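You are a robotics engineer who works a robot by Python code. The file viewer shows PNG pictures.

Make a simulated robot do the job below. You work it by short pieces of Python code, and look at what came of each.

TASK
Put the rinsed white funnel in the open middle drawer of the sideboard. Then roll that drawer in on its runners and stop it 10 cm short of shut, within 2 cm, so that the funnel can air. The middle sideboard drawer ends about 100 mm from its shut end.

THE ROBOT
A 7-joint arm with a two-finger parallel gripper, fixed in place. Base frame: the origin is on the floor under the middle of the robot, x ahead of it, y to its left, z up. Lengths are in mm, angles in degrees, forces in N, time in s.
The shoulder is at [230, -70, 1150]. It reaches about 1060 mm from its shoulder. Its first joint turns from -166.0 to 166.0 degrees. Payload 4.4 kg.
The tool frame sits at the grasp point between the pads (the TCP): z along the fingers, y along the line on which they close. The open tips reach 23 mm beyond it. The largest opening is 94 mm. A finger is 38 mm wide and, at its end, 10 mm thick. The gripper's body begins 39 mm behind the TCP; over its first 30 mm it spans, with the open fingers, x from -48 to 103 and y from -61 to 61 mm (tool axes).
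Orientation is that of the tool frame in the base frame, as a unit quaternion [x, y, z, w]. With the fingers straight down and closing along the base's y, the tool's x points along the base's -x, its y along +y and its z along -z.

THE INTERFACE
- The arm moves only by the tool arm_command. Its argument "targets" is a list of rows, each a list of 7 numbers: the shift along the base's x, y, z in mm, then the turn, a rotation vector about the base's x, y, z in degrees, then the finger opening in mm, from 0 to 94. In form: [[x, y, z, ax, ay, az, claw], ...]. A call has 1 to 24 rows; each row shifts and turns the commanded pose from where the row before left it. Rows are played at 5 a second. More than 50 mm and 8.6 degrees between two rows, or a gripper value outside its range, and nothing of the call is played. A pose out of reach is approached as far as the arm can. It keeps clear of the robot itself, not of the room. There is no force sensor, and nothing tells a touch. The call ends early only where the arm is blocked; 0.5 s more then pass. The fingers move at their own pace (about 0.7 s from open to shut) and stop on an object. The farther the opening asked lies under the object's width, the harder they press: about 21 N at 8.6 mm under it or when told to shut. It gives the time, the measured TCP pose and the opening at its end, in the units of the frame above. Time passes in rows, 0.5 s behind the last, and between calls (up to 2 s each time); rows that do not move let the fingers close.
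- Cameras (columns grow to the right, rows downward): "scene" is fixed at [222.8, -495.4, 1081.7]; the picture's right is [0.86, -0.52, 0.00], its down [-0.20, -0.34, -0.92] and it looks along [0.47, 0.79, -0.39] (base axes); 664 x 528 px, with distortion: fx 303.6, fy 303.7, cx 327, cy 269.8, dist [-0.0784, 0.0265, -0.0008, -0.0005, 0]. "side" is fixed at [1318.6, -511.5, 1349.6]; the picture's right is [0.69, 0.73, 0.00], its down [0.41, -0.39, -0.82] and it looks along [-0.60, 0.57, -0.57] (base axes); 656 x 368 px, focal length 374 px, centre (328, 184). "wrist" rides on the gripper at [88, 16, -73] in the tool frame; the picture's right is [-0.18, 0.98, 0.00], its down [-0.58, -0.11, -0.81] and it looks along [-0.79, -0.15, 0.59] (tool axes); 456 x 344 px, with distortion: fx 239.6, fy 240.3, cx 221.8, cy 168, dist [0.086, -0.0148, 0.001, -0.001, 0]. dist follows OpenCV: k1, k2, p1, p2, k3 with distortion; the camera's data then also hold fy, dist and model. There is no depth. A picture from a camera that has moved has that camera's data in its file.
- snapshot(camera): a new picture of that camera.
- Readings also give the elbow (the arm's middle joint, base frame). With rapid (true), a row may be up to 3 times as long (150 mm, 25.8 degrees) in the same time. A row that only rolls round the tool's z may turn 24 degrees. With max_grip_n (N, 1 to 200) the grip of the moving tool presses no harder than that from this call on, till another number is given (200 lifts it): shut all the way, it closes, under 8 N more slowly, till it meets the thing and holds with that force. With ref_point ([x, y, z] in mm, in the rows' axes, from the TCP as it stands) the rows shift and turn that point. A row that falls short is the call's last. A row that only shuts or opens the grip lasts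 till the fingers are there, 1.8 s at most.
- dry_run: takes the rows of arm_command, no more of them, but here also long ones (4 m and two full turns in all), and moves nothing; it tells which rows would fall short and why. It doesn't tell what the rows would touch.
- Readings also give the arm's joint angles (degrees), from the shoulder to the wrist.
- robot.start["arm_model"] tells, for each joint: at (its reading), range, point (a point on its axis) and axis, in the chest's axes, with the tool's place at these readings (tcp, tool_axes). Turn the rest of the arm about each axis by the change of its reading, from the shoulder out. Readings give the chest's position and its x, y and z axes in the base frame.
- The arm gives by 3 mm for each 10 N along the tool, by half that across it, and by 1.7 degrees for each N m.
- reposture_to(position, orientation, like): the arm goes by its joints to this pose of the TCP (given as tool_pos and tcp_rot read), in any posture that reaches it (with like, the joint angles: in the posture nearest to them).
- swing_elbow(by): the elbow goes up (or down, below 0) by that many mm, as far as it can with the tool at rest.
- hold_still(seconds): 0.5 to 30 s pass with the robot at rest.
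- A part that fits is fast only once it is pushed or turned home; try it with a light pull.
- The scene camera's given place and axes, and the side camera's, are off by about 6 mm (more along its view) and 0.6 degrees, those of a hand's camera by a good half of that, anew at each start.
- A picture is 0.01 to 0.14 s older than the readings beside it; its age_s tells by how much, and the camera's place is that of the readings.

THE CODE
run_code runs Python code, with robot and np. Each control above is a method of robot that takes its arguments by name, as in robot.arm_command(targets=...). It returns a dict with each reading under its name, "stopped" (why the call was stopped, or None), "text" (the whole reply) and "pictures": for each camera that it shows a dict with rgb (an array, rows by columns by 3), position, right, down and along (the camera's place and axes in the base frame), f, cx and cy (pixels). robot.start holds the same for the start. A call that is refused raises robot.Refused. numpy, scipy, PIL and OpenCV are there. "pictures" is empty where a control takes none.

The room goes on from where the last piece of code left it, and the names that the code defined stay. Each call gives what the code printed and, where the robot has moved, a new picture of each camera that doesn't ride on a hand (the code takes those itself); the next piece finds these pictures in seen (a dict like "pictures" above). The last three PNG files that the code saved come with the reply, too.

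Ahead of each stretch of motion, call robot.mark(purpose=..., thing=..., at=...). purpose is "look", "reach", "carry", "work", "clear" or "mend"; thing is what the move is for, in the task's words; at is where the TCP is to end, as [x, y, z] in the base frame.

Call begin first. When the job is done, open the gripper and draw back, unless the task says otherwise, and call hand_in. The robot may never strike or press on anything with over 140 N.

Request:
begin()

```text
The code runs in /workdir/runs/start0.
t: 0.0
tool_pos: [629.2, 87.8, 1090.5]
tcp_rot: [-0.001, 1.0, 0.0, 0.0]
finger_gap: 94.0
joint angles: [-21.4, 15.3, 0.1, 130.8, -0.1, 33.9, 21.6]
elbow: [382.9, -10.0, 1586.5]
chest position: [231.6, -0.1, 1150.5]
chest axes: [[1.0, 0.0004, -0.0012], [-0.0004, 1.0, 0.0], [0.0012, 0.0, 1.0]]
at 0 s; pictures: scene, side
```

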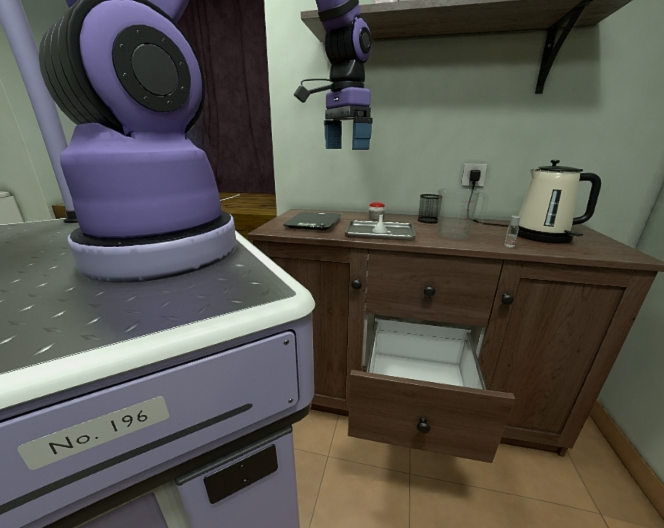

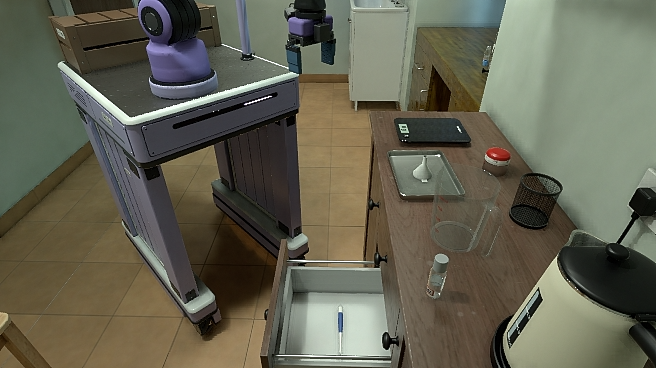

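```python
from PIL import Image
import cv2
print(robot.start.keys())
for k,v in robot.start.items():
    if k not in('pictures','text'): print(k,v)
P=robot.start['pictures']
for c in P:
    print(c,{k:v for k,v in P[c].items() if k!='rgb'})
    Image.fromarray(P[c]['rgb']).resize((P[c]['rgb'].shape[1]*2,P[c]['rgb'].shape[0]*2),Image.LANCZOS).save(f'{c}0.png')
w=robot.snapshot(camera='wrist')
print(w['text'])
W0=w['pictures']['wrist']
print({k:v for k,v in W0.items() if k!='rgb'})
Image.fromarray(W0['rgb']).resize((456*2,344*2),Image.LANCZOS).save('w0.png')
```

```text
dict_keys(['stopped', 'text', 't', 'tool_pos', 'tcp_rot', 'finger_gap', 'joint angles', 'elbow', 'chest position', 'chest axes', 'pictures', 'arm_model'])
stopped None
t 0.0
tool_pos [629.2, 87.8, 1090.5]
tcp_rot [-0.001, 1.0, 0.0, 0.0]
finger_gap 94.0
joint angles [-21.4, 15.3, 0.1, 130.8, -0.1, 33.9, 21.6]
elbow [382.9, -10.0, 1586.5]
chest position [231.6, -0.1, 1150.5]
chest axes [[1.0, 0.0004, -0.0012], [-0.0004, 1.0, 0.0], [0.0012, 0.0, 1.0]]
arm_model {'at': [-21.44, 15.28, 0.12, 130.82, -0.06, 33.89, 21.59], 'range': [[-164.0, 164.0], [-84.0, 118.0], [-147.0, 147.0], [2.0, 147.0], [-164.0, 164.0], [-115.0, 115.0], [-172.0, 172.0]], 'point': [[-1.2, -70.0, -159.4], [-1.4, -70.0, 0.6], [32.8, -56.5, 135.6], [150.0, -10.2, 439.6], [251.1, 29.7, 353.2], [397.2, 87.4, 120.0], [397.3, 87.4, 50.0]], 'axis': [[0.0012, 0.0, -1.0], [-0.3655, 0.9308, -0.0004], [0.2441, 0.0963, 0.9649], [-0.3674, 0.9301, 0.0001], [0.5195, 0.2053, -0.8294], [-0.3682, 0.9297, -0.0005], [0.0013, 0.0, -1.0]], 'slides': [False, False, False, False, False, False, False], 'tcp': [397.4, 87.4, -57.0], 'tool_axes': [[-1.0, -0.0003, -0.0013], [-0.0003, 1.0, 0.0], [0.0013, 0.0, -1.0]]}
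scene {'position': array([ 222.8, -495.4, 1081.7]), 'right': array([ 0.8563, -0.5166,  0.    ]), 'down': array([-0.2034, -0.3372, -0.9192]), 'along': array([ 0.4748,  0.7871, -0.3938]), 'f': 303.6, 'cx': 327.0, 'cy': 269.8, 'fy': 303.7, 'dist': array([-0.0784,  0.0265, -0.0008, -0.0005,  0.    ]), 'model': 'radial', 'age_s': 0.023}
wrist {'position': array([ 542.4,  103.4, 1163.8]), 'right': array([ 1.838e-01,  9.829e-01, -9.000e-04]), 'down': array([ 0.5825, -0.1082,  0.8056]), 'along': array([ 0.7917, -0.1485, -0.5926]), 'f': 239.6, 'cx': 221.8, 'cy': 168.0, 'fy': 240.3, 'dist': array([ 0.086 , -0.0148,  0.001 , -0.001 ,  0.    ]), 'model': 'radial', 'age_s': 0.025}
side {'position': array([1318.6, -511.5, 1349.6]), 'right': array([0.6877, 0.726 , 0.    ]), 'down': array([ 0.4126, -0.3909, -0.8228]), 'along': array([-0.5973,  0.5659, -0.5683]), 'f': 374.5, 'cx': 328.0, 'cy': 184.0, 'age_s': 0.031}
taken
{'position': array([ 542.4,  103.4, 1163.8]), 'right': array([ 1.838e-01,  9.829e-01, -9.000e-04]), 'down': array([ 0.5825, -0.1082,  0.8056]), 'along': array([ 0.7917, -0.1485, -0.5926]), 'f': 239.6, 'cx': 221.8, 'cy': 168.0, 'fy': 240.3, 'dist': array([ 0.086 , -0.0148,  0.001 , -0.001 ,  0.    ]), 'model': 'radial', 'age_s': 0.025}
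at 0 s; pictures: wrist0.png, side0.png, w0.png
```

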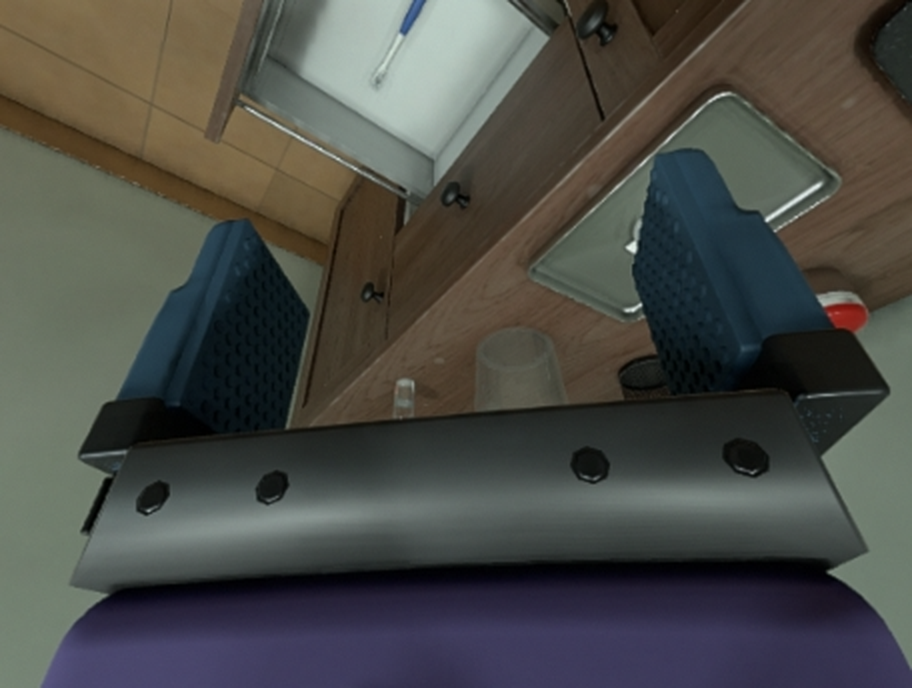

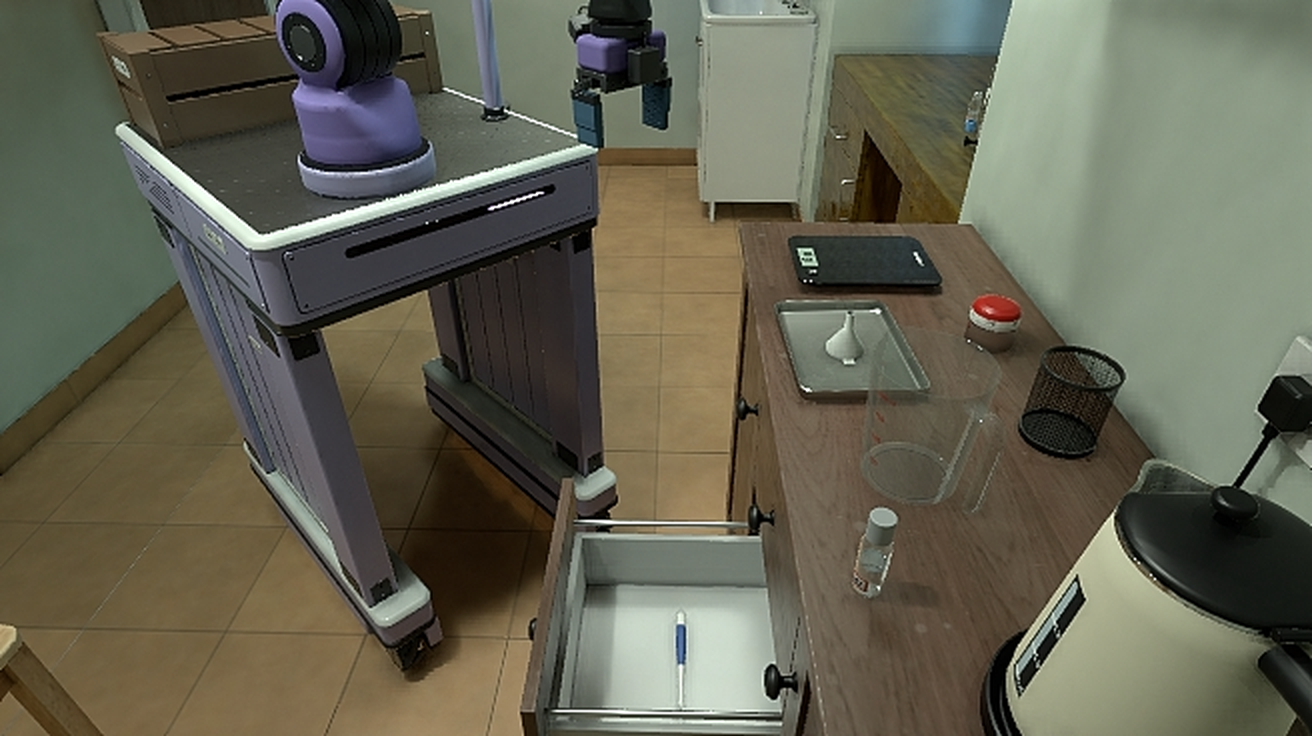

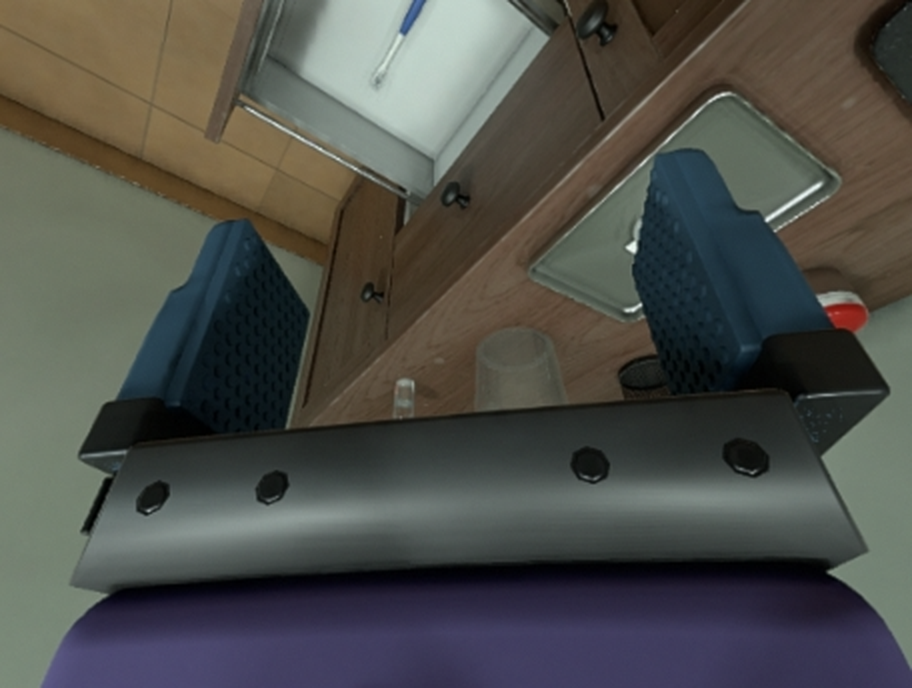

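```python
from scipy.spatial.transform import Rotation as R
def K_(c): return np.array([[c['f'],0,c['cx']],[0,c.get('fy',c['f']),c['cy']],[0,0,1.]])
def D_(c): return np.array(c.get('dist',np.zeros(5)),float)
def Rm(c): return np.array([c['right'],c['down'],c['along']],float)
def ray(c,u,v):
    p=cv2.undistortPointsIter(np.array([[[u,v]]],float),K_(c),D_(c),None,None,(3,100,1e-9))[0,0]
    d=Rm(c).T@np.array([p[0],p[1],1.]); return np.array(c['position'],float),d/np.linalg.norm(d)
def proj(c,X):
    X=np.atleast_2d(np.array(X,float)); q=(X-c['position'])@Rm(c).T
    return cv2.projectPoints(q,np.zeros(3),np.zeros(3),K_(c),D_(c))[0][:,0]
def onz(c,u,v,z):
    o,d=ray(c,u,v); return o+d*(z-o[2])/d[2]
def tri(*obs):
    A=np.zeros((3,3));b=np.zeros(3);rs=[]
    for c,u,v in obs:
        o,d=ray(c,u,v);M=np.eye(3)-np.outer(d,d);A+=M;b+=M@o;rs.append((o,M))
    X=np.linalg.solve(A,b); return X,[round(float(np.linalg.norm(M@(X-o))),1) for o,M in rs]
def crop(c,x0,y0,x1,y1,s,name,grid=10,pts=None,gain=1.0):
    im=np.clip(c['rgb'][y0:y1,x0:x1].astype(float)*gain,0,255).astype(np.uint8)
    im=cv2.resize(im,None,fx=s,fy=s,interpolation=cv2.INTER_CUBIC)
    for x in range((x0//grid+1)*grid,x1,grid):
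        X=int((x-x0+.5)*s);cv2.line(im,(X,0),(X,8),(255,255,0),1);cv2.putText(im,str(x),(X-12,20),0,0.38,(255,255,0),1)
    for y in range((y0//grid+1)*grid,y1,grid):
        Y=int((y-y0+.5)*s);cv2.line(im,(0,Y),(8,Y),(255,255,0),1);cv2.putText(im,str(y),(10,Y+4),0,0.38,(255,255,0),1)
    if pts is not None:
        for u,v in pts: cv2.circle(im,(int((u-x0+.5)*s),int((v-y0+.5)*s)),2,(255,0,0),-1)
    Image.fromarray(im).save(name)
np.set_printoptions(precision=1,suppress=True)
S0=P['scene'];D0=P['side']
crop(S0,335,185,455,255,8,'a.png')
crop(D0,375,130,495,220,8,'b.png')
crop(S0,330,240,540,480,4,'c.png',20,gain=1.5)
```

```text
at 0 s; pictures: a.png, b.png, c.png
```

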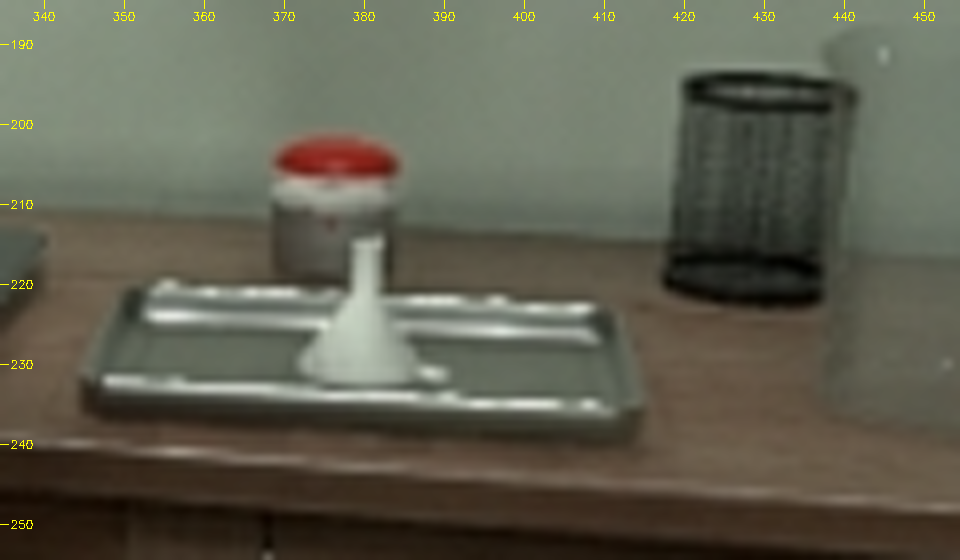

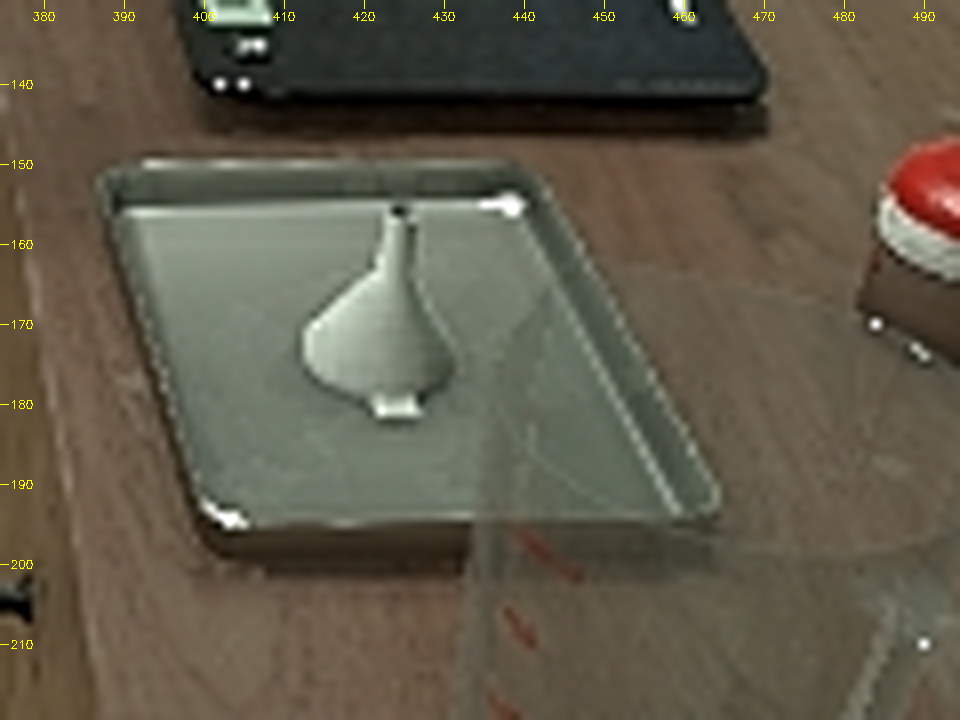

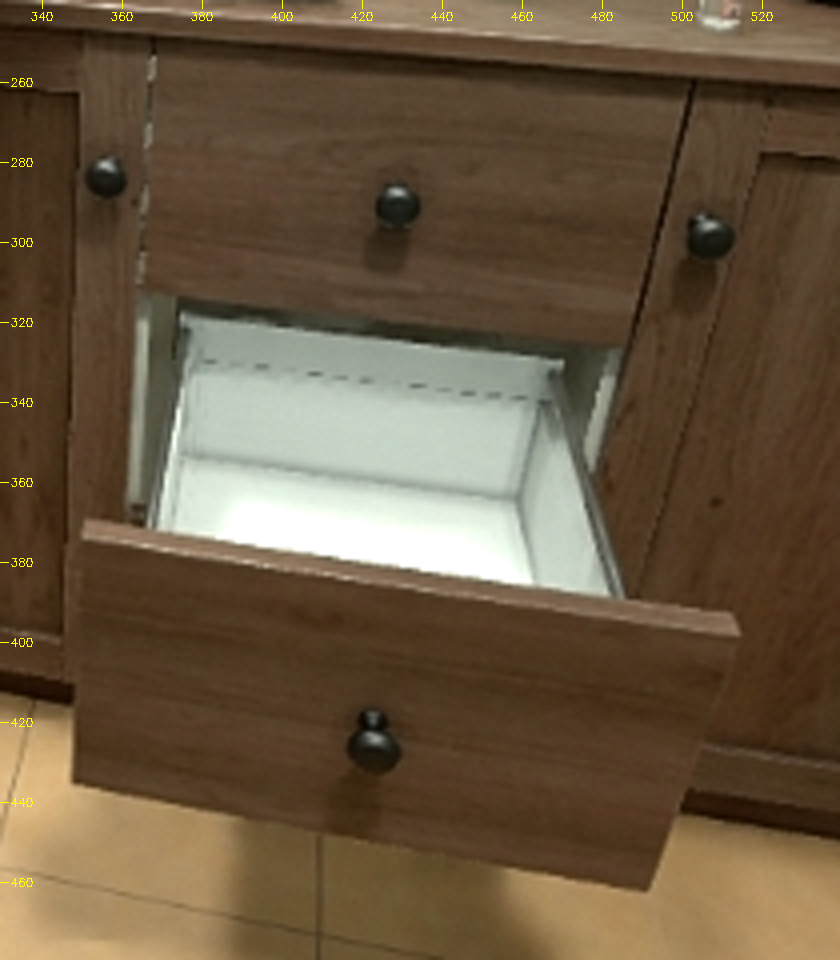

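```python
crop(D0,250,185,420,368,5,'a.png',10,gain=1.5)
crop(W0,90,0,330,170,4,'b.png',20,gain=1.5)
crop(W0,250,30,440,180,5,'c.png',10,gain=1.3)
print(tri((S0,380.5,214.3),(D0,424.6,155.8)))
print(tri((S0,379.3,230),(D0,421.6,173)))
print(tri((S0,388.5,231.3),(D0,424,180.5)))
```

```text
(array([878.8, 251.9, 857.8]), [1.9, 1.9])
(array([878.5, 252.1, 804.6]), [2.1, 2.1])
(array([901.2, 231.3, 801.6]), [2.5, 2.5])
at 0 s; pictures: a.png, b.png, c.png
```

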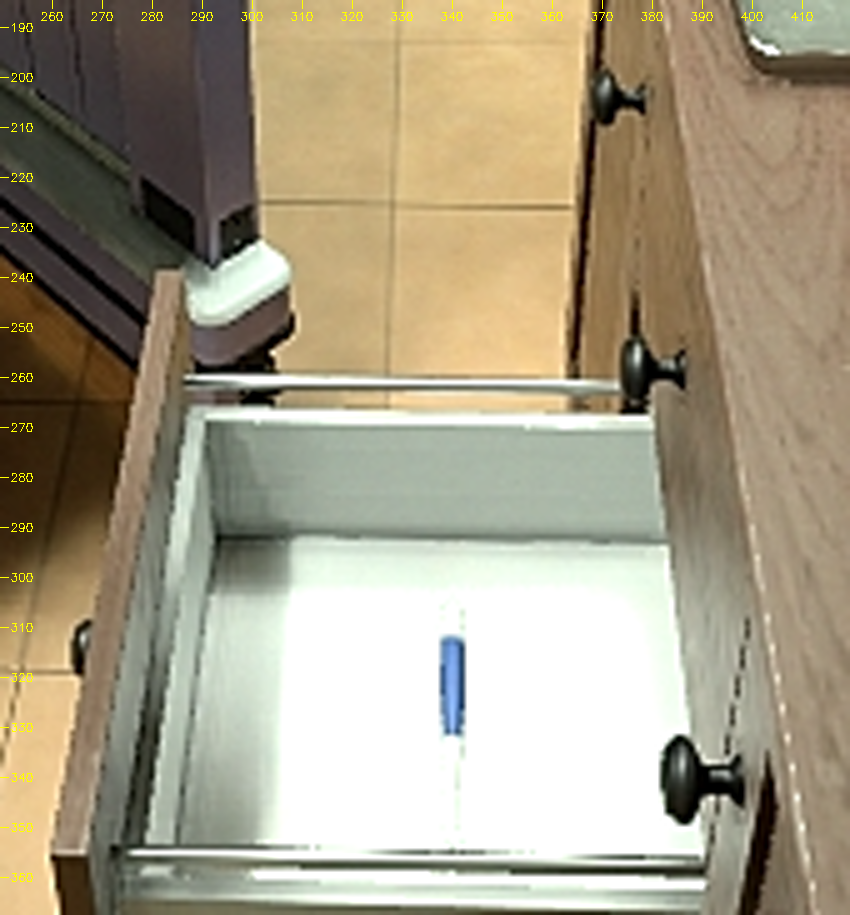

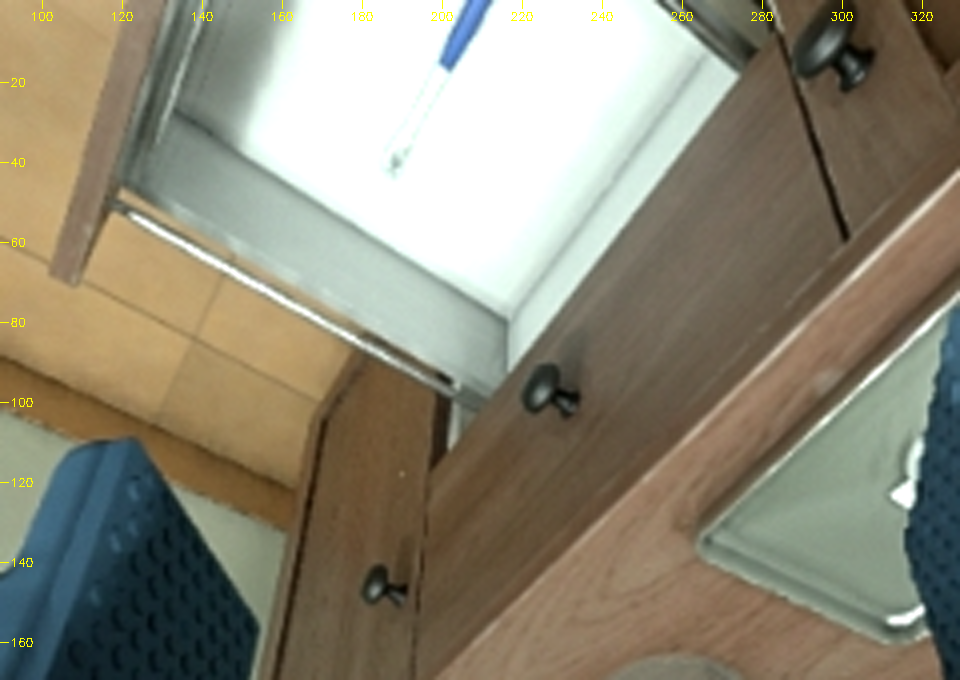

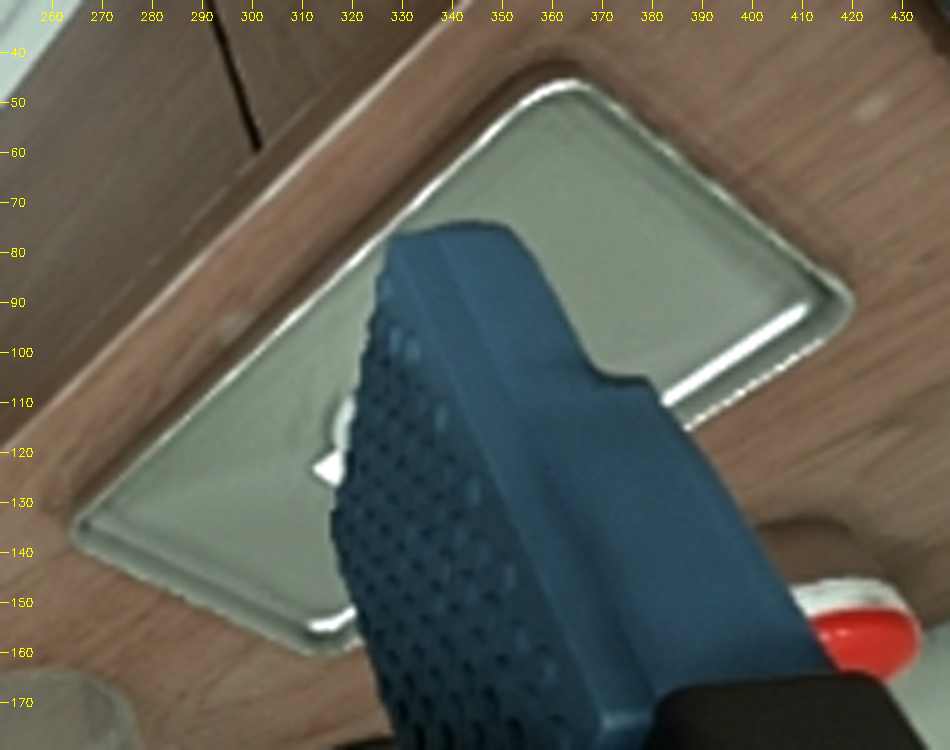

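```python
pts={
'kL':[(S0,355.8,283.7),(D0,370.5,204),(W0,295,11)],
'kT':[(S0,428.8,290.8),(D0,376.8,258),(W0,224.5,96.5)],
'kR':[(S0,506.8,298.7),(D0,385.5,340.5),(W0,183.2,145.5)],
'kM':[(S0,423,427),(D0,266.5,314)],
'fLf':[(S0,350,374),(D0,281.3,238.8)],
'fLb':[(S0,350.7,369.5),(D0,286,238.8)],
'fRf':[(S0,514.5,398),(D0,260,355.3),(W0,102,68)],
'fRb':[(S0,513.5,393),(D0,267,355.3),(W0,108.5,70.5)],
'floorBR':[(S0,459,364),(W0,216.5,79)],
'trayFR':[(S0,414,236),(D0,401,195),(W0,264.5,137)],
'trayBR':[(S0,410.5,223),(D0,464,193),(W0,313,160)],
'trayFL':[(S0,345,232),(D0,387,151),(W0,363,45)],
'trayBL':[(S0,351,220.5),(D0,440.5,150),(W0,420,89)],
'tab':[(S0,388.5,231.3),(D0,424,180.5),(W0,315.5,123.5)],
'pen_b':[(D0,340,331.5),(W0,201,16.5)],
}
T={}
for k,o in pts.items():
    T[k],e=tri(*o);print(k,T[k],e)
for a,b in [('kL','kR'),('fLf','fRf'),('fLb','fRb'),('trayFL','trayFR')]:
    d=T[b]-T[a];print(a,b,d,np.linalg.norm(d),np.degrees(np.arctan2(d[1],d[0])))
d=T['kT']-T['kM'];print(d,np.linalg.norm(d[:2]),np.degrees(np.arctan2(d[1],d[0])))
```

```text
kL [756.4 200.5 659.3] [5.6, 3.2, 5.0]
kT [915.2  41.6 660.8] [4.7, 2.8, 3.4]
kR [1074.9 -117.8  659.4] [5.7, 4.3, 2.5]
kM [ 702.8 -171.3  423.6] [2.8, 2.8]
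fLf [581.9 -15.4 536.3] [2.0, 2.0]
fLb [592.3  -4.3 537.1] [2.7, 2.7]
fRf [ 859.9 -290.2  539.3] [3.3, 2.3, 1.5]
fRb [ 871.1 -279.1  539. ] [1.9, 1.7, 0.7]
floorBR [1067.2  -15.4  350.8] [0.8, 0.8]
trayFR [910.1 122.9 815.2] [3.9, 4.4, 5.1]
trayBR [1010.   233.3  817. ] [6.0, 2.5, 4.8]
trayFL [751.2 264.1 815.6] [3.6, 3.5, 4.7]
trayBL [853.2 377.7 814.3] [2.4, 0.8, 2.0]
tab [903.2 226.8 804.8] [5.8, 2.6, 5.1]
pen_b [856.3 -21.6 348.1] [1.7, 1.7]
kL kR [ 318.5 -318.3    0.1] 450.2881058121763 -44.98727027464932
fLf fRf [ 278.  -274.9    3. ] 390.91931003620397 -44.677127451148166
fLb fRb [ 278.8 -274.8    1.9] 391.46627160135176 -44.58413313023975
trayFL trayFR [ 158.8 -141.2   -0.4] 212.54816998971285 -41.64610087010266
[212.4 212.9 237.2] 300.7244329467848 45.06887576211963
at 0 s; pictures: none, as the robot has not moved
```

```python
s2=np.sqrt(.5)
U=np.array([s2,-s2,0]);N=np.array([s2,s2,0]);Z=np.array([0,0,1.])
def sb(X): X=np.array(X,float);return np.array([X@U,X@N,X[2]])
def bs(u,n,z): return u*U+n*N+z*Z
for k in T: print(k,sb(T[k]))
print('floor FL',sb(onz(D0,292.5,292.5,347)),'floor left at back',sb(onz(D0,383,293.5,347)))
print('floor BL',sb(onz(S0,376,353.5,347)),'BR',sb(onz(S0,459,364,347)), 'FR',sb(onz(W0,133,28,347)),sb(onz(W0,216.5,79,347)))
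print('pen',sb(onz(D0,340.3,305,350)),sb(onz(D0,340.3,354,350)),sb(onz(W0,187.5,43,350)))
print('jug base',sb(onz(D0,453,236,800)),sb(onz(D0,431,234,800)), 'jar',sb(onz(D0,495,168,800)))
print('rail',sb(tri((D0,274,355),(W0,118,50.5))[0]))
print('cam',proj(S0,W0['position']),proj(D0,W0['position']),'tcp',proj(S0,robot.start['tool_pos']),proj(D0,robot.start['tool_pos']))
crop(S0,280,0,400,160,6,'a.png',10,gain=1.6,pts=proj(S0,[W0['position'],robot.start['tool_pos']]))
crop(D0,265,0,355,85,9,'b.png',10,gain=1.6,pts=proj(D0,[W0['position'],robot.start['tool_pos']]))
```

```text
kL [393.1 676.6 659.3]
kT [617.7 676.5 660.8]
kR [843.4 676.7 659.4]
kM [618.  375.8 423.6]
fLf [422.4 400.6 536.3]
fLb [421.9 415.8 537.1]
fRf [813.3 402.8 539.3]
fRb [813.3 418.6 539. ]
floorBR [765.5 743.8 350.8]
trayFR [556.6 730.4 815.2]
trayBR [549.2 879.1 817. ]
trayFL [344.4 718.  815.6]
trayBL [336.3 870.4 814.3]
tab [478.2 799.  804.8]
pen_b [620.8 590.2 348.1]
floor FL [479.6 430.9 347. ] floor left at back [475.6 730.7 347. ]
floor BL [466.6 740.8 347. ] BR [766. 748. 347.] FR [772.5 433.8 347. ] [768.6 745.4 347. ]
pen [527.3 589.4 350. ] [693.9 589.4 350. ] [712.3 593.6 350. ]
jug base [688.  823.2 800. ] [682.9 777.2 800. ] jar [ 408.7 1006.7  800. ]
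rail [779.7 422.8 481.2]
cam [[309.   97.7]] [[292.3  17.5]] tcp [[348.5 137.1]] [[311.7  56.6]]
at 0 s; pictures: a.png, b.png
```

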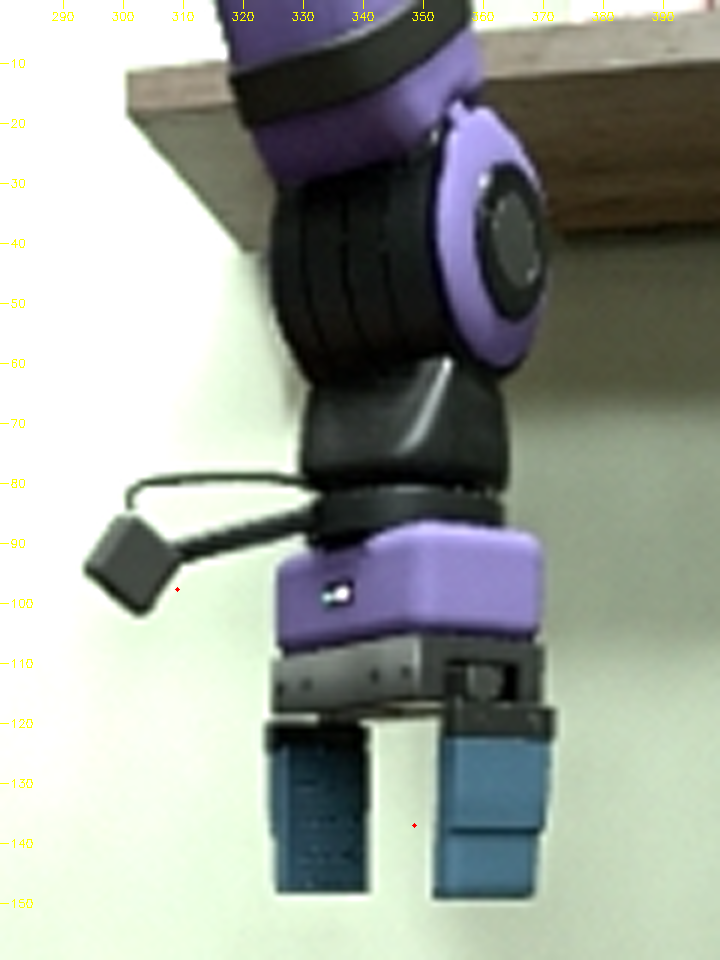

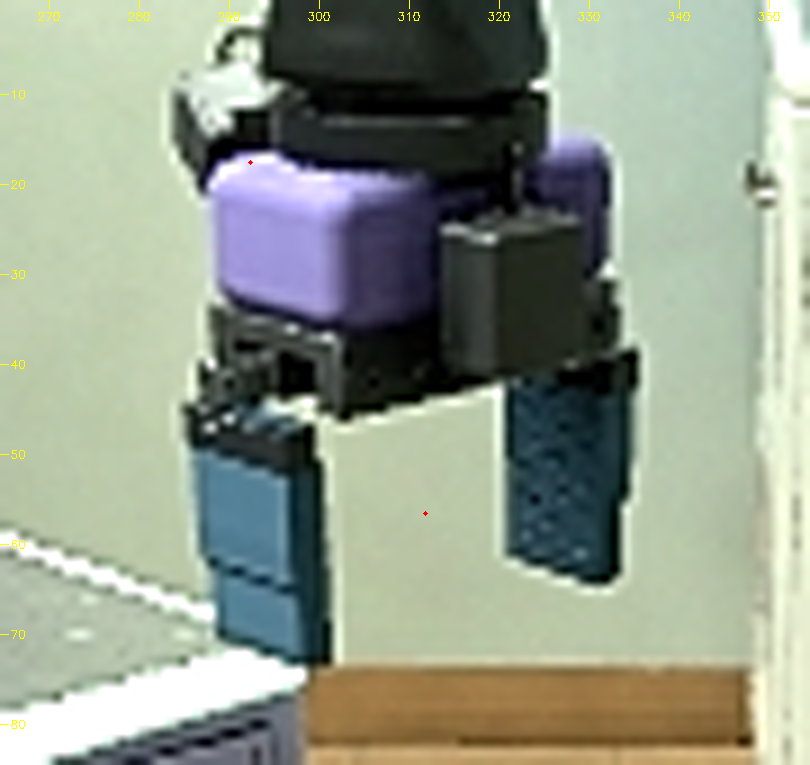

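```python
from scipy.spatial.transform import Slerp
from scipy.interpolate import CubicSpline, PchipInterpolator
R0=R.from_quat([0,1,0,0])
def Ryaw(a,tilt=0):
    # tilt leans the fingers toward +N (about the sideboard's width axis)
    return R.from_rotvec(U*np.radians(tilt))*R.from_euler('z',a,degrees=True)*R0
cur=dict(p=np.array(robot.start['tool_pos'],float),r=R.from_quat(robot.start['tcp_rot']),g=94.)
def rows_from(ps,rs,gs):
    rows=[];p,r=cur['p'],cur['r']
    for P_,R_,g in zip(ps,rs,gs):
        rows.append([*map(float,P_-p),*map(float,np.degrees((R_*r.inv()).as_rotvec())),float(g)]);p,r=P_,R_
    return rows
def plan(wps,n,ease=True):
    # wps: list of (p,r,g); smooth path through them in n rows
    ps=np.array([cur['p']]+[w[0] for w in wps]);rs=R.concatenate([cur['r']]+[w[1] for w in wps]);gs=[cur['g']]+[w[2] for w in wps]
    seg=np.maximum(np.linalg.norm(np.diff(ps,axis=0),axis=1),5.8*np.degrees((rs[1:]*rs[:-1].inv()).magnitude()))
    s=np.r_[0,np.cumsum(seg)];s/=s[-1]
    v=np.ones(n)
    if ease:
        k=np.arange(n)+.5;v=np.minimum(1,np.minimum(k/2.5,(n-k)/3.))
    t=np.cumsum(v)/v.sum();t[-1]=1;t=np.clip(t,0,1)
    q=np.array([sb(p) for p in ps]);Q=PchipInterpolator(s,q)(t)
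    return [bs(*x) for x in Q],list(Slerp(s,rs)(t)),list(np.interp(t,s,gs))
def show(r):
    print('t',r['t'],'pos',r['tool_pos'],'sb',sb(r['tool_pos']),'rot',r['tcp_rot'],'gap',r['finger_gap'],'stopped',r['stopped'],'\n joints',r['joint angles'],'elbow',r['elbow'],'err',np.array(r['tool_pos'])-cur['p'])
def go(pl,**kw):
    rows=rows_from(*pl);r=robot.arm_command(targets=rows,**kw)
    cur.update(p=np.array(pl[0][-1]),r=pl[1][-1],g=pl[2][-1]);show(r);return r
def check(pl):
    rows=np.array(rows_from(*pl));print('max step',np.linalg.norm(rows[:,:3],axis=1).max(),np.linalg.norm(rows[:,3:6],axis=1).max())
    print(robot.dry_run(targets=rows.tolist())['text'])
def wsnap(name,s=2):
    c=robot.snapshot(camera='wrist')['pictures']['wrist'];crop(c,0,0,456,344,s,name,20);return c
pl=plan([(np.array([878.5,251,925.]),Ryaw(-10),40)],11)
check(pl)
robot.mark(purpose='reach',thing='white funnel',at=[878.5,251,861])
r=go(pl)
W1=wsnap('a.png')
print(proj(W1,[[878.8,251.9,857.8],[878.5,252.1,804.6]]))
```

```text
max step 41.06560361496338 1.2186254844372306
every row is in reach
t 3.5 pos [878.1, 249.1, 927.0] sb [444.8 797.1 927. ] rot [0.087, 0.996, 0.0, -0.001] gap 40.3 stopped None 
 joints [-27.6, 55.6, -2.1, 81.5, 2.6, 43.0, 34.6] elbow [592.3, 117.3, 1378.5] err [-0.4 -1.9  2. ]
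[[224.6  72.8]
 [224.3  31.3]]
at 4 s; pictures: scene, side, a.png
```

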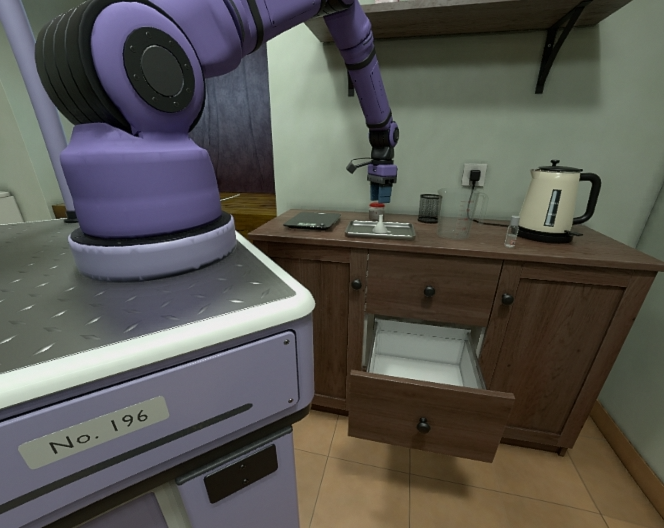

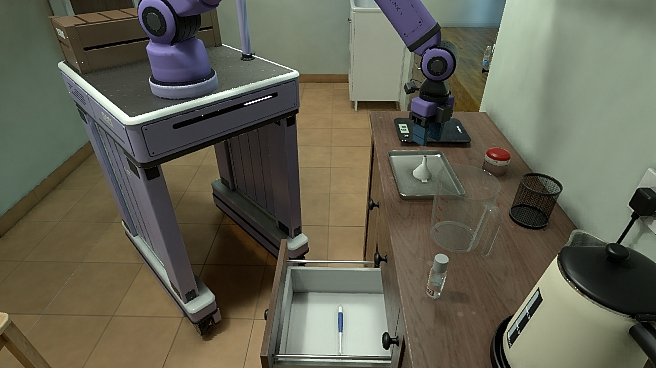

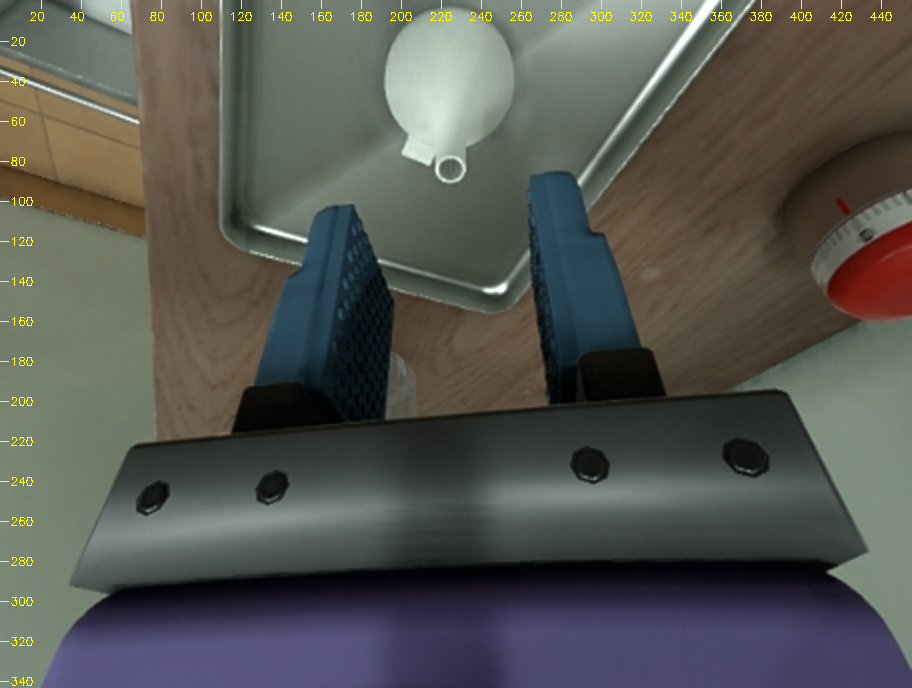

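```python
S1,D1=seen['scene'],seen['side']
print(tri((S0,380.5,214.3),(D0,424.6,155.8),(W1,224.5,83.5)))
print(tri((S0,379.3,230),(D0,421.6,173),(W1,224,38)))
for z in (852,856,860,864): print(z,onz(W1,224.5,83.5,z),onz(W1,224,38,z-55))
print('tab',tri((W0,315.5,123.5),(W1,208,75)))
print('trayFR',tri((W0,264.5,137),(W1,113,121)),'trayBR',tri((W0,313,160),(W1,251,154)))
crop(W1,160,0,310,130,6,'a.png',10)
Rc=R.from_quat(r['tcp_rot']);p=np.array(r['tool_pos'])
cs=np.array([[x,y,23] for x in(-19,19) for y in (-30,-20,20,30)])
crop(S1,350,160,410,240,10,'b.png',10,gain=1.3,pts=proj(S1,p+Rc.apply(cs)))
crop(D1,395,105,465,190,10,'c.png',10,gain=1.3,pts=proj(D1,p+Rc.apply(cs)))
print(proj(W1,p+Rc.apply(cs)))
```

```text
(array([880.8, 250.6, 859.5]), [3.2, 2.5, 3.5])
(array([879.9, 251.1, 805.6]), [2.8, 2.3, 2.4])
852 [889.8 247.9 852. ] [886.4 249.  797. ]
856 [887.2 248.8 856. ] [884.6 249.7 801. ]
860 [884.6 249.7 860. ] [882.8 250.3 805. ]
864 [882.  250.7 864. ] [880.9 251.  809. ]
tab (array([908.5, 225.4, 804.3]), [1.0, 1.0])
trayFR (array([912.1, 123.1, 820.5]), [0.1, 0.1]) trayBR (array([1028.2,  233.6,  805.3]), [0.7, 0.7])
[[178.1 152.4]
 [193.7 150.5]
 [259.1 142.4]
 [276.5 140.2]
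 [152.2 103.2]
 [171.8 100.3]
 [254.4  87.3]
 [276.6  83.6]]
at 4 s; pictures: a.png, b.png, c.png
```

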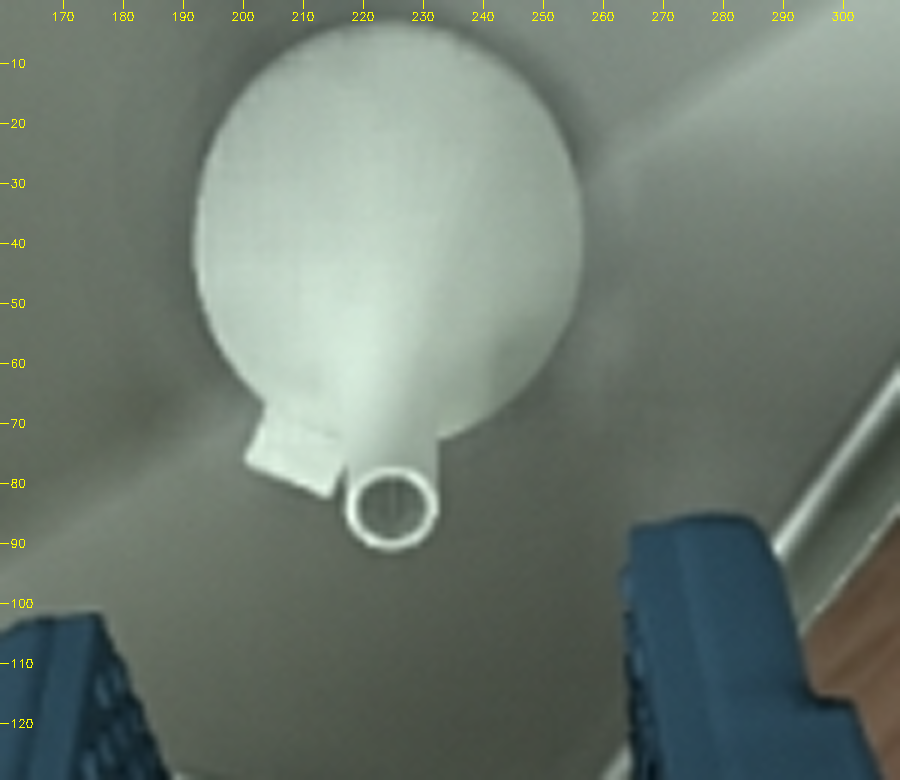

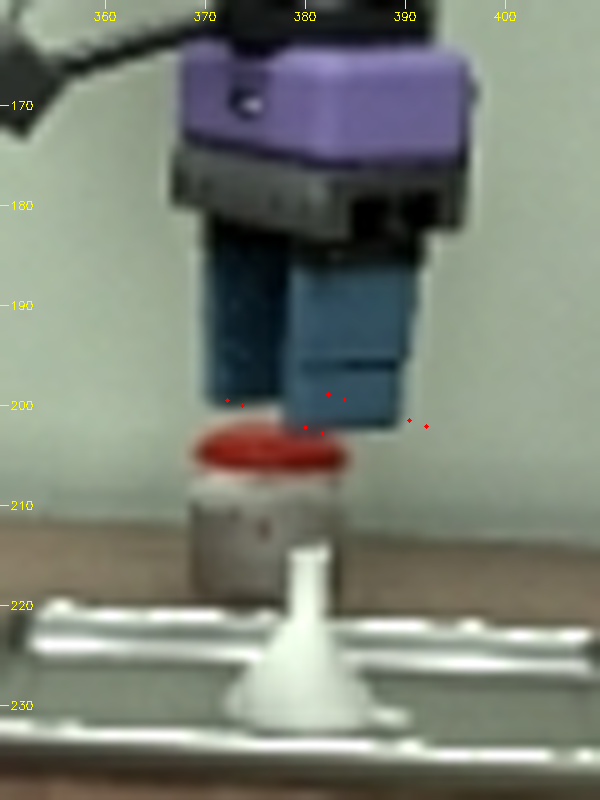

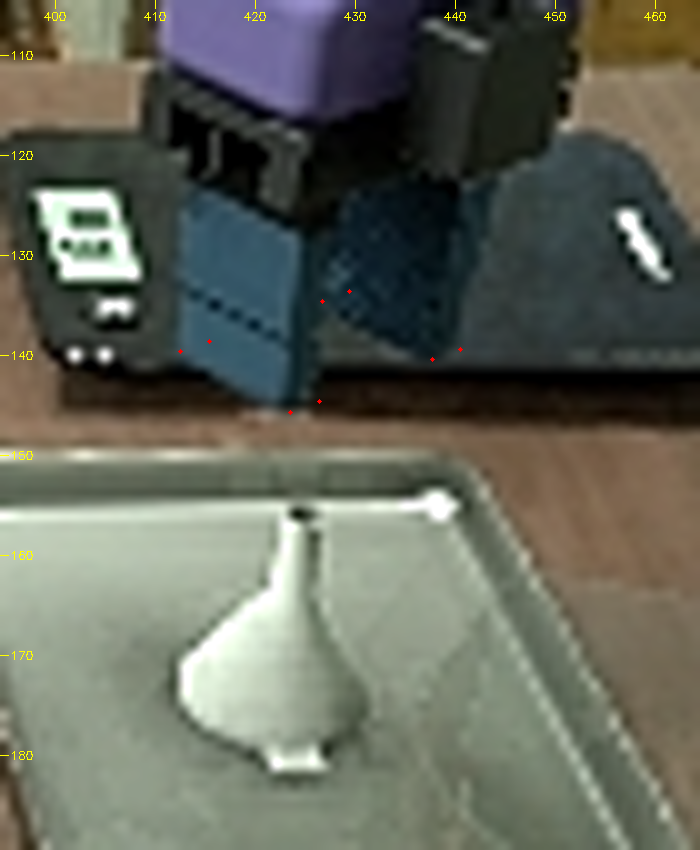

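```python
W1c=dict(W1);W1c['position']=W1['position']-3.0*W1['right']
print(proj(W1c,p+Rc.apply(cs))[[5,6]])
print(tri((S0,380.5+2.3,214.3),(D0,424.6,155.8+.2),(W1c,224.7,84)))
print(tri((S0,379.3+2.3,230),(D0,421.6,173+.2),(W1c,224.3,38.5)))
print(tri((S0,380.5+2.3,214.3),(D0,424.6,155.8+.2)))
X=tri((S0,380.5+2.3,214.3),(D0,424.6,155.8+.2),(W1c,224.7,84))[0]
print('spout dia',np.linalg.norm(onz(W1c,217,84,X[2])-onz(W1c,232.5,84,X[2])),'mouth',np.linalg.norm(onz(W1c,191.5,39,806)-onz(W1c,256.5,39,806)))
```

```text
[[178.  100.4]
 [260.9  87.2]]
(array([883. , 246.4, 859.9]), [0.4, 1.2, 1.0])
(array([882. , 247. , 806.3]), [1.2, 1.0, 0.9])
(array([882.4, 245.7, 859.8]), [0.6, 0.6])
spout dia 10.312451193592945 mouth 50.69274755237054
at 4 s; pictures: none, as the robot has not moved
```

```python
tgt=np.array([882.7,246.6,864.0])+np.array([0.2,1.0,-1.0])
robot.mark(purpose='reach',thing='white funnel',at=[882.7,246.6,864])
pl=plan([(tgt,Ryaw(-10),28)],5)
r=go(pl)
W2=wsnap('a.png')
```

```text
t 4.8 pos [882.1, 247.0, 865.3] sb [449.1 798.4 865.3] rot [0.087, 0.996, 0.0, -0.002] gap 28.2 stopped None 
 joints [-27.1, 61.5, -1.9, 79.0, 2.7, 39.8, 34.1] elbow [611.6, 123.7, 1335.4] err [-0.8 -0.6  2.3]
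at 5 s; pictures: scene, side, a.png
```

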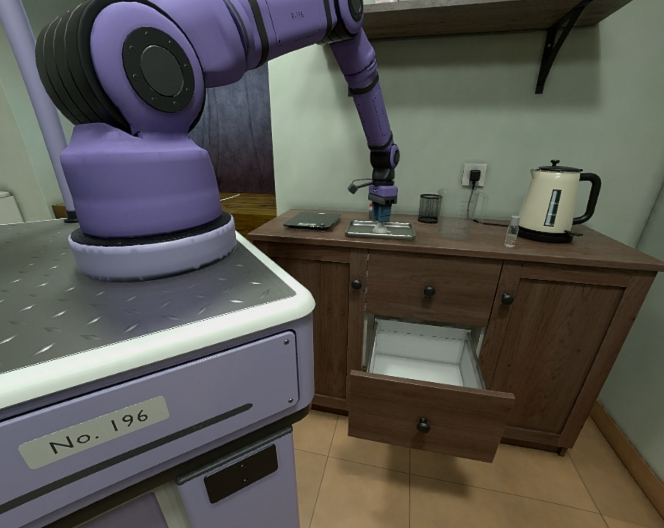

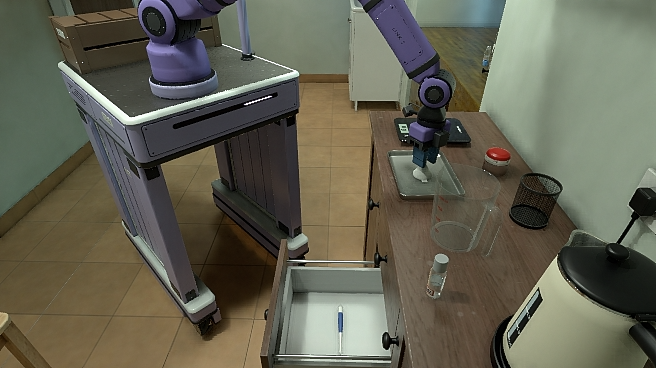

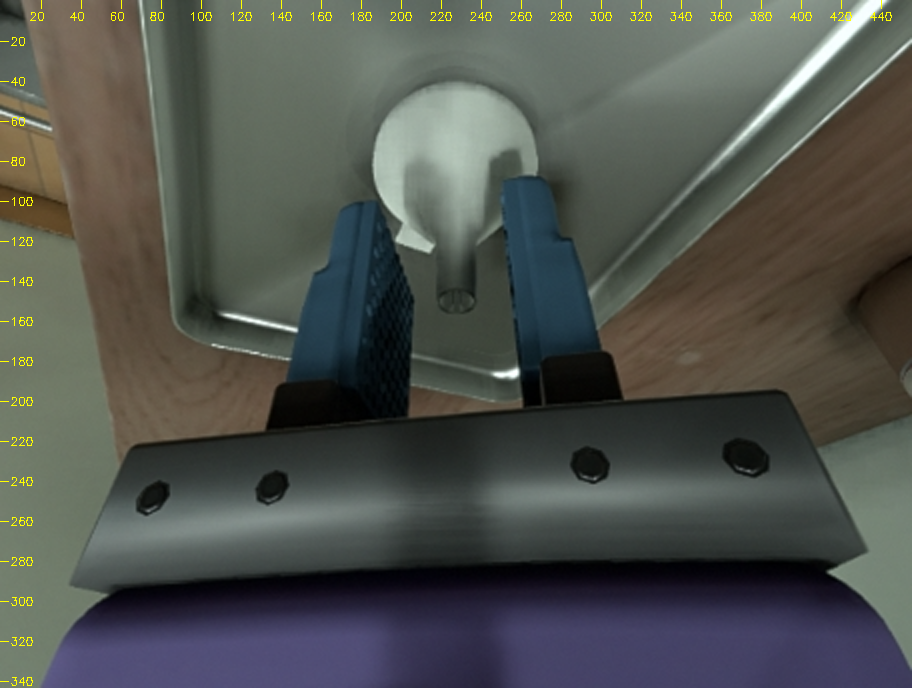

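```python
W2c=dict(W2);W2c['position']=W2['position']-3.0*W2['right']
print(tri((W1c,224.7,84),(W2c,227.7,149.5)))
robot.mark(purpose='reach',thing='white funnel',at=[882.1,247,865])
r=robot.arm_command(targets=[[0,0,0,0,0,0,0]],max_grip_n=12);cur['g']=0;show(r)
grasp_z=r['tool_pos'][2]
W3=wsnap('a.png')
```

```text
(array([886.6, 246.2, 856. ]), [0.2, 0.2])
t 6.2 pos [881.8, 247.0, 865.3] sb [448.9 798.2 865.3] rot [0.088, 0.996, 0.0, 0.0] gap 10.0 stopped None 
 joints [-27.2, 61.3, -2.0, 79.4, 2.7, 39.2, 34.2] elbow [615.6, 124.5, 1336.8] err [-1.1 -0.6  2.3]
at 6 s; pictures: scene, side, a.png
```

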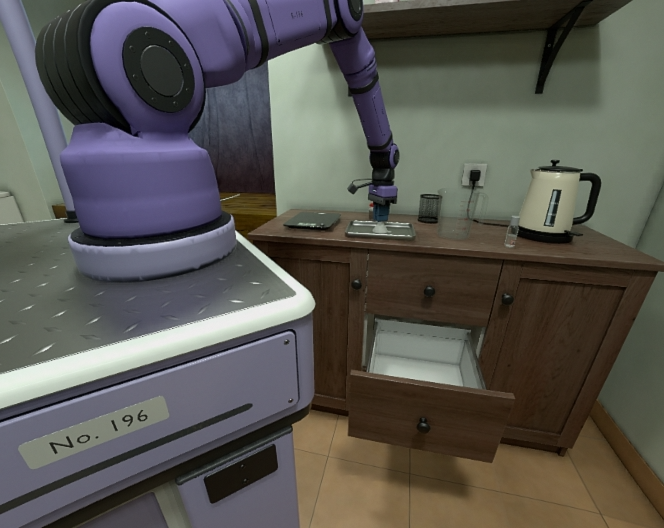

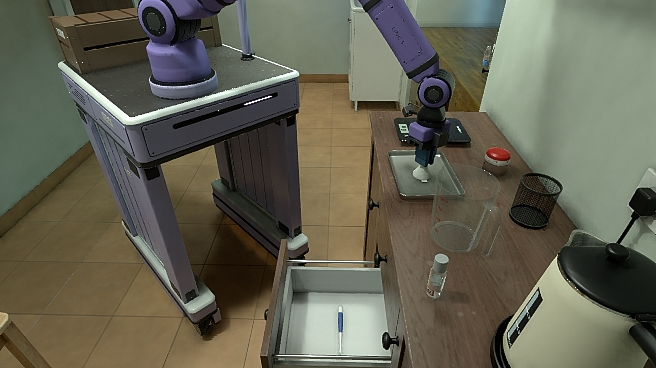

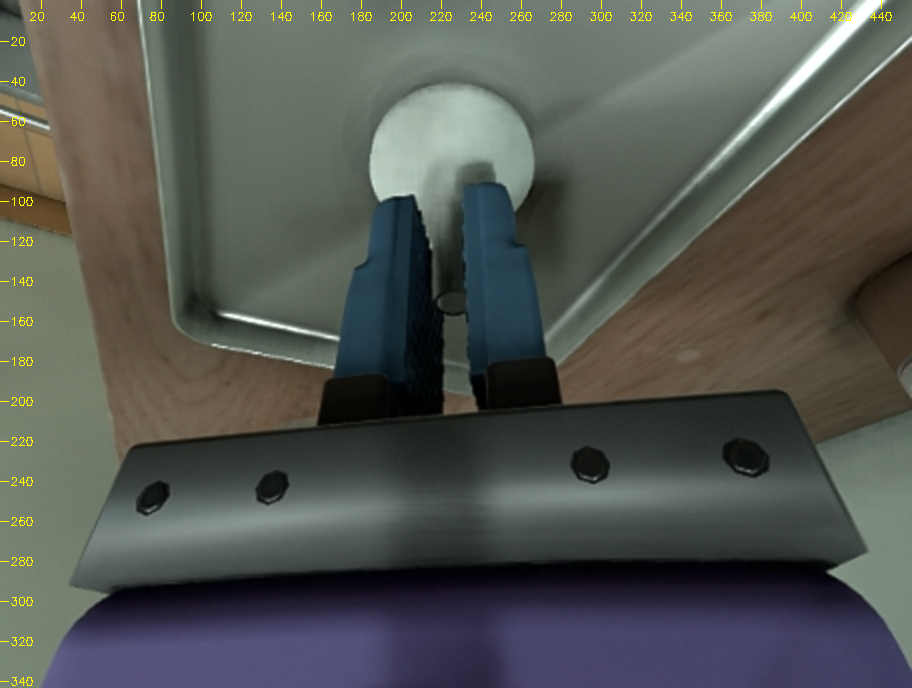

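```python
Rg=Ryaw(-10)
pl=plan([(bs(451,794,905),Rg,0),(bs(475,735,925),Rg,0),(bs(550,600,900),Rg,0),(bs(605,536,790),Rg,0),(bs(620,530,650),Rg,0),(bs(620,530,470),Rg,0)],21)
for q in pl[0]: print(sb(q))
check(pl)
robot.mark(purpose='carry',thing='white funnel',at=bs(620,530,408).tolist())
r=go(pl)
W4=wsnap('a.png')
crop(seen['side'],250,185,420,368,5,'b.png',10,gain=1.0)
```

```text
[449.3 799.1 872.9]
[450.3 796.1 898. ]
[458.4 774.6 917.5]
[475.7 733.4 925. ]
[493.5 696.8 922.8]
[513.4 659.5 917.3]
[533.4 625.1 909.1]
[551.7 597.7 898.9]
[570.1 573.5 877. ]
[588.  552.2 842.8]
[601.6 538.3 804.6]
[608.9 534.3 768.3]
[614.6 532.  729.2]
[618.6 530.5 688.6]
[620.  530.  648.3]
[620.  530.  608.8]
[620.  530.  569.2]
[620.  530.  529.6]
[620.  530.  496.5]
[620.  530.  476.6]
[620. 530. 470.]
max step 45.31814609684919 0.0
every row is in reach
t 11.5 pos [811.9, -65.2, 471.2] sb [620.2 528.  471.2] rot [0.088, 0.996, 0.001, 0.001] gap 10.0 stopped None 
 joints [-0.4, 97.6, 0.1, 70.8, -0.5, 11.4, 10.9] elbow [685.7, -67.1, 1046.8] err [-1.3 -1.6  1.2]
at 11 s; pictures: scene, side, a.png, b.png
```

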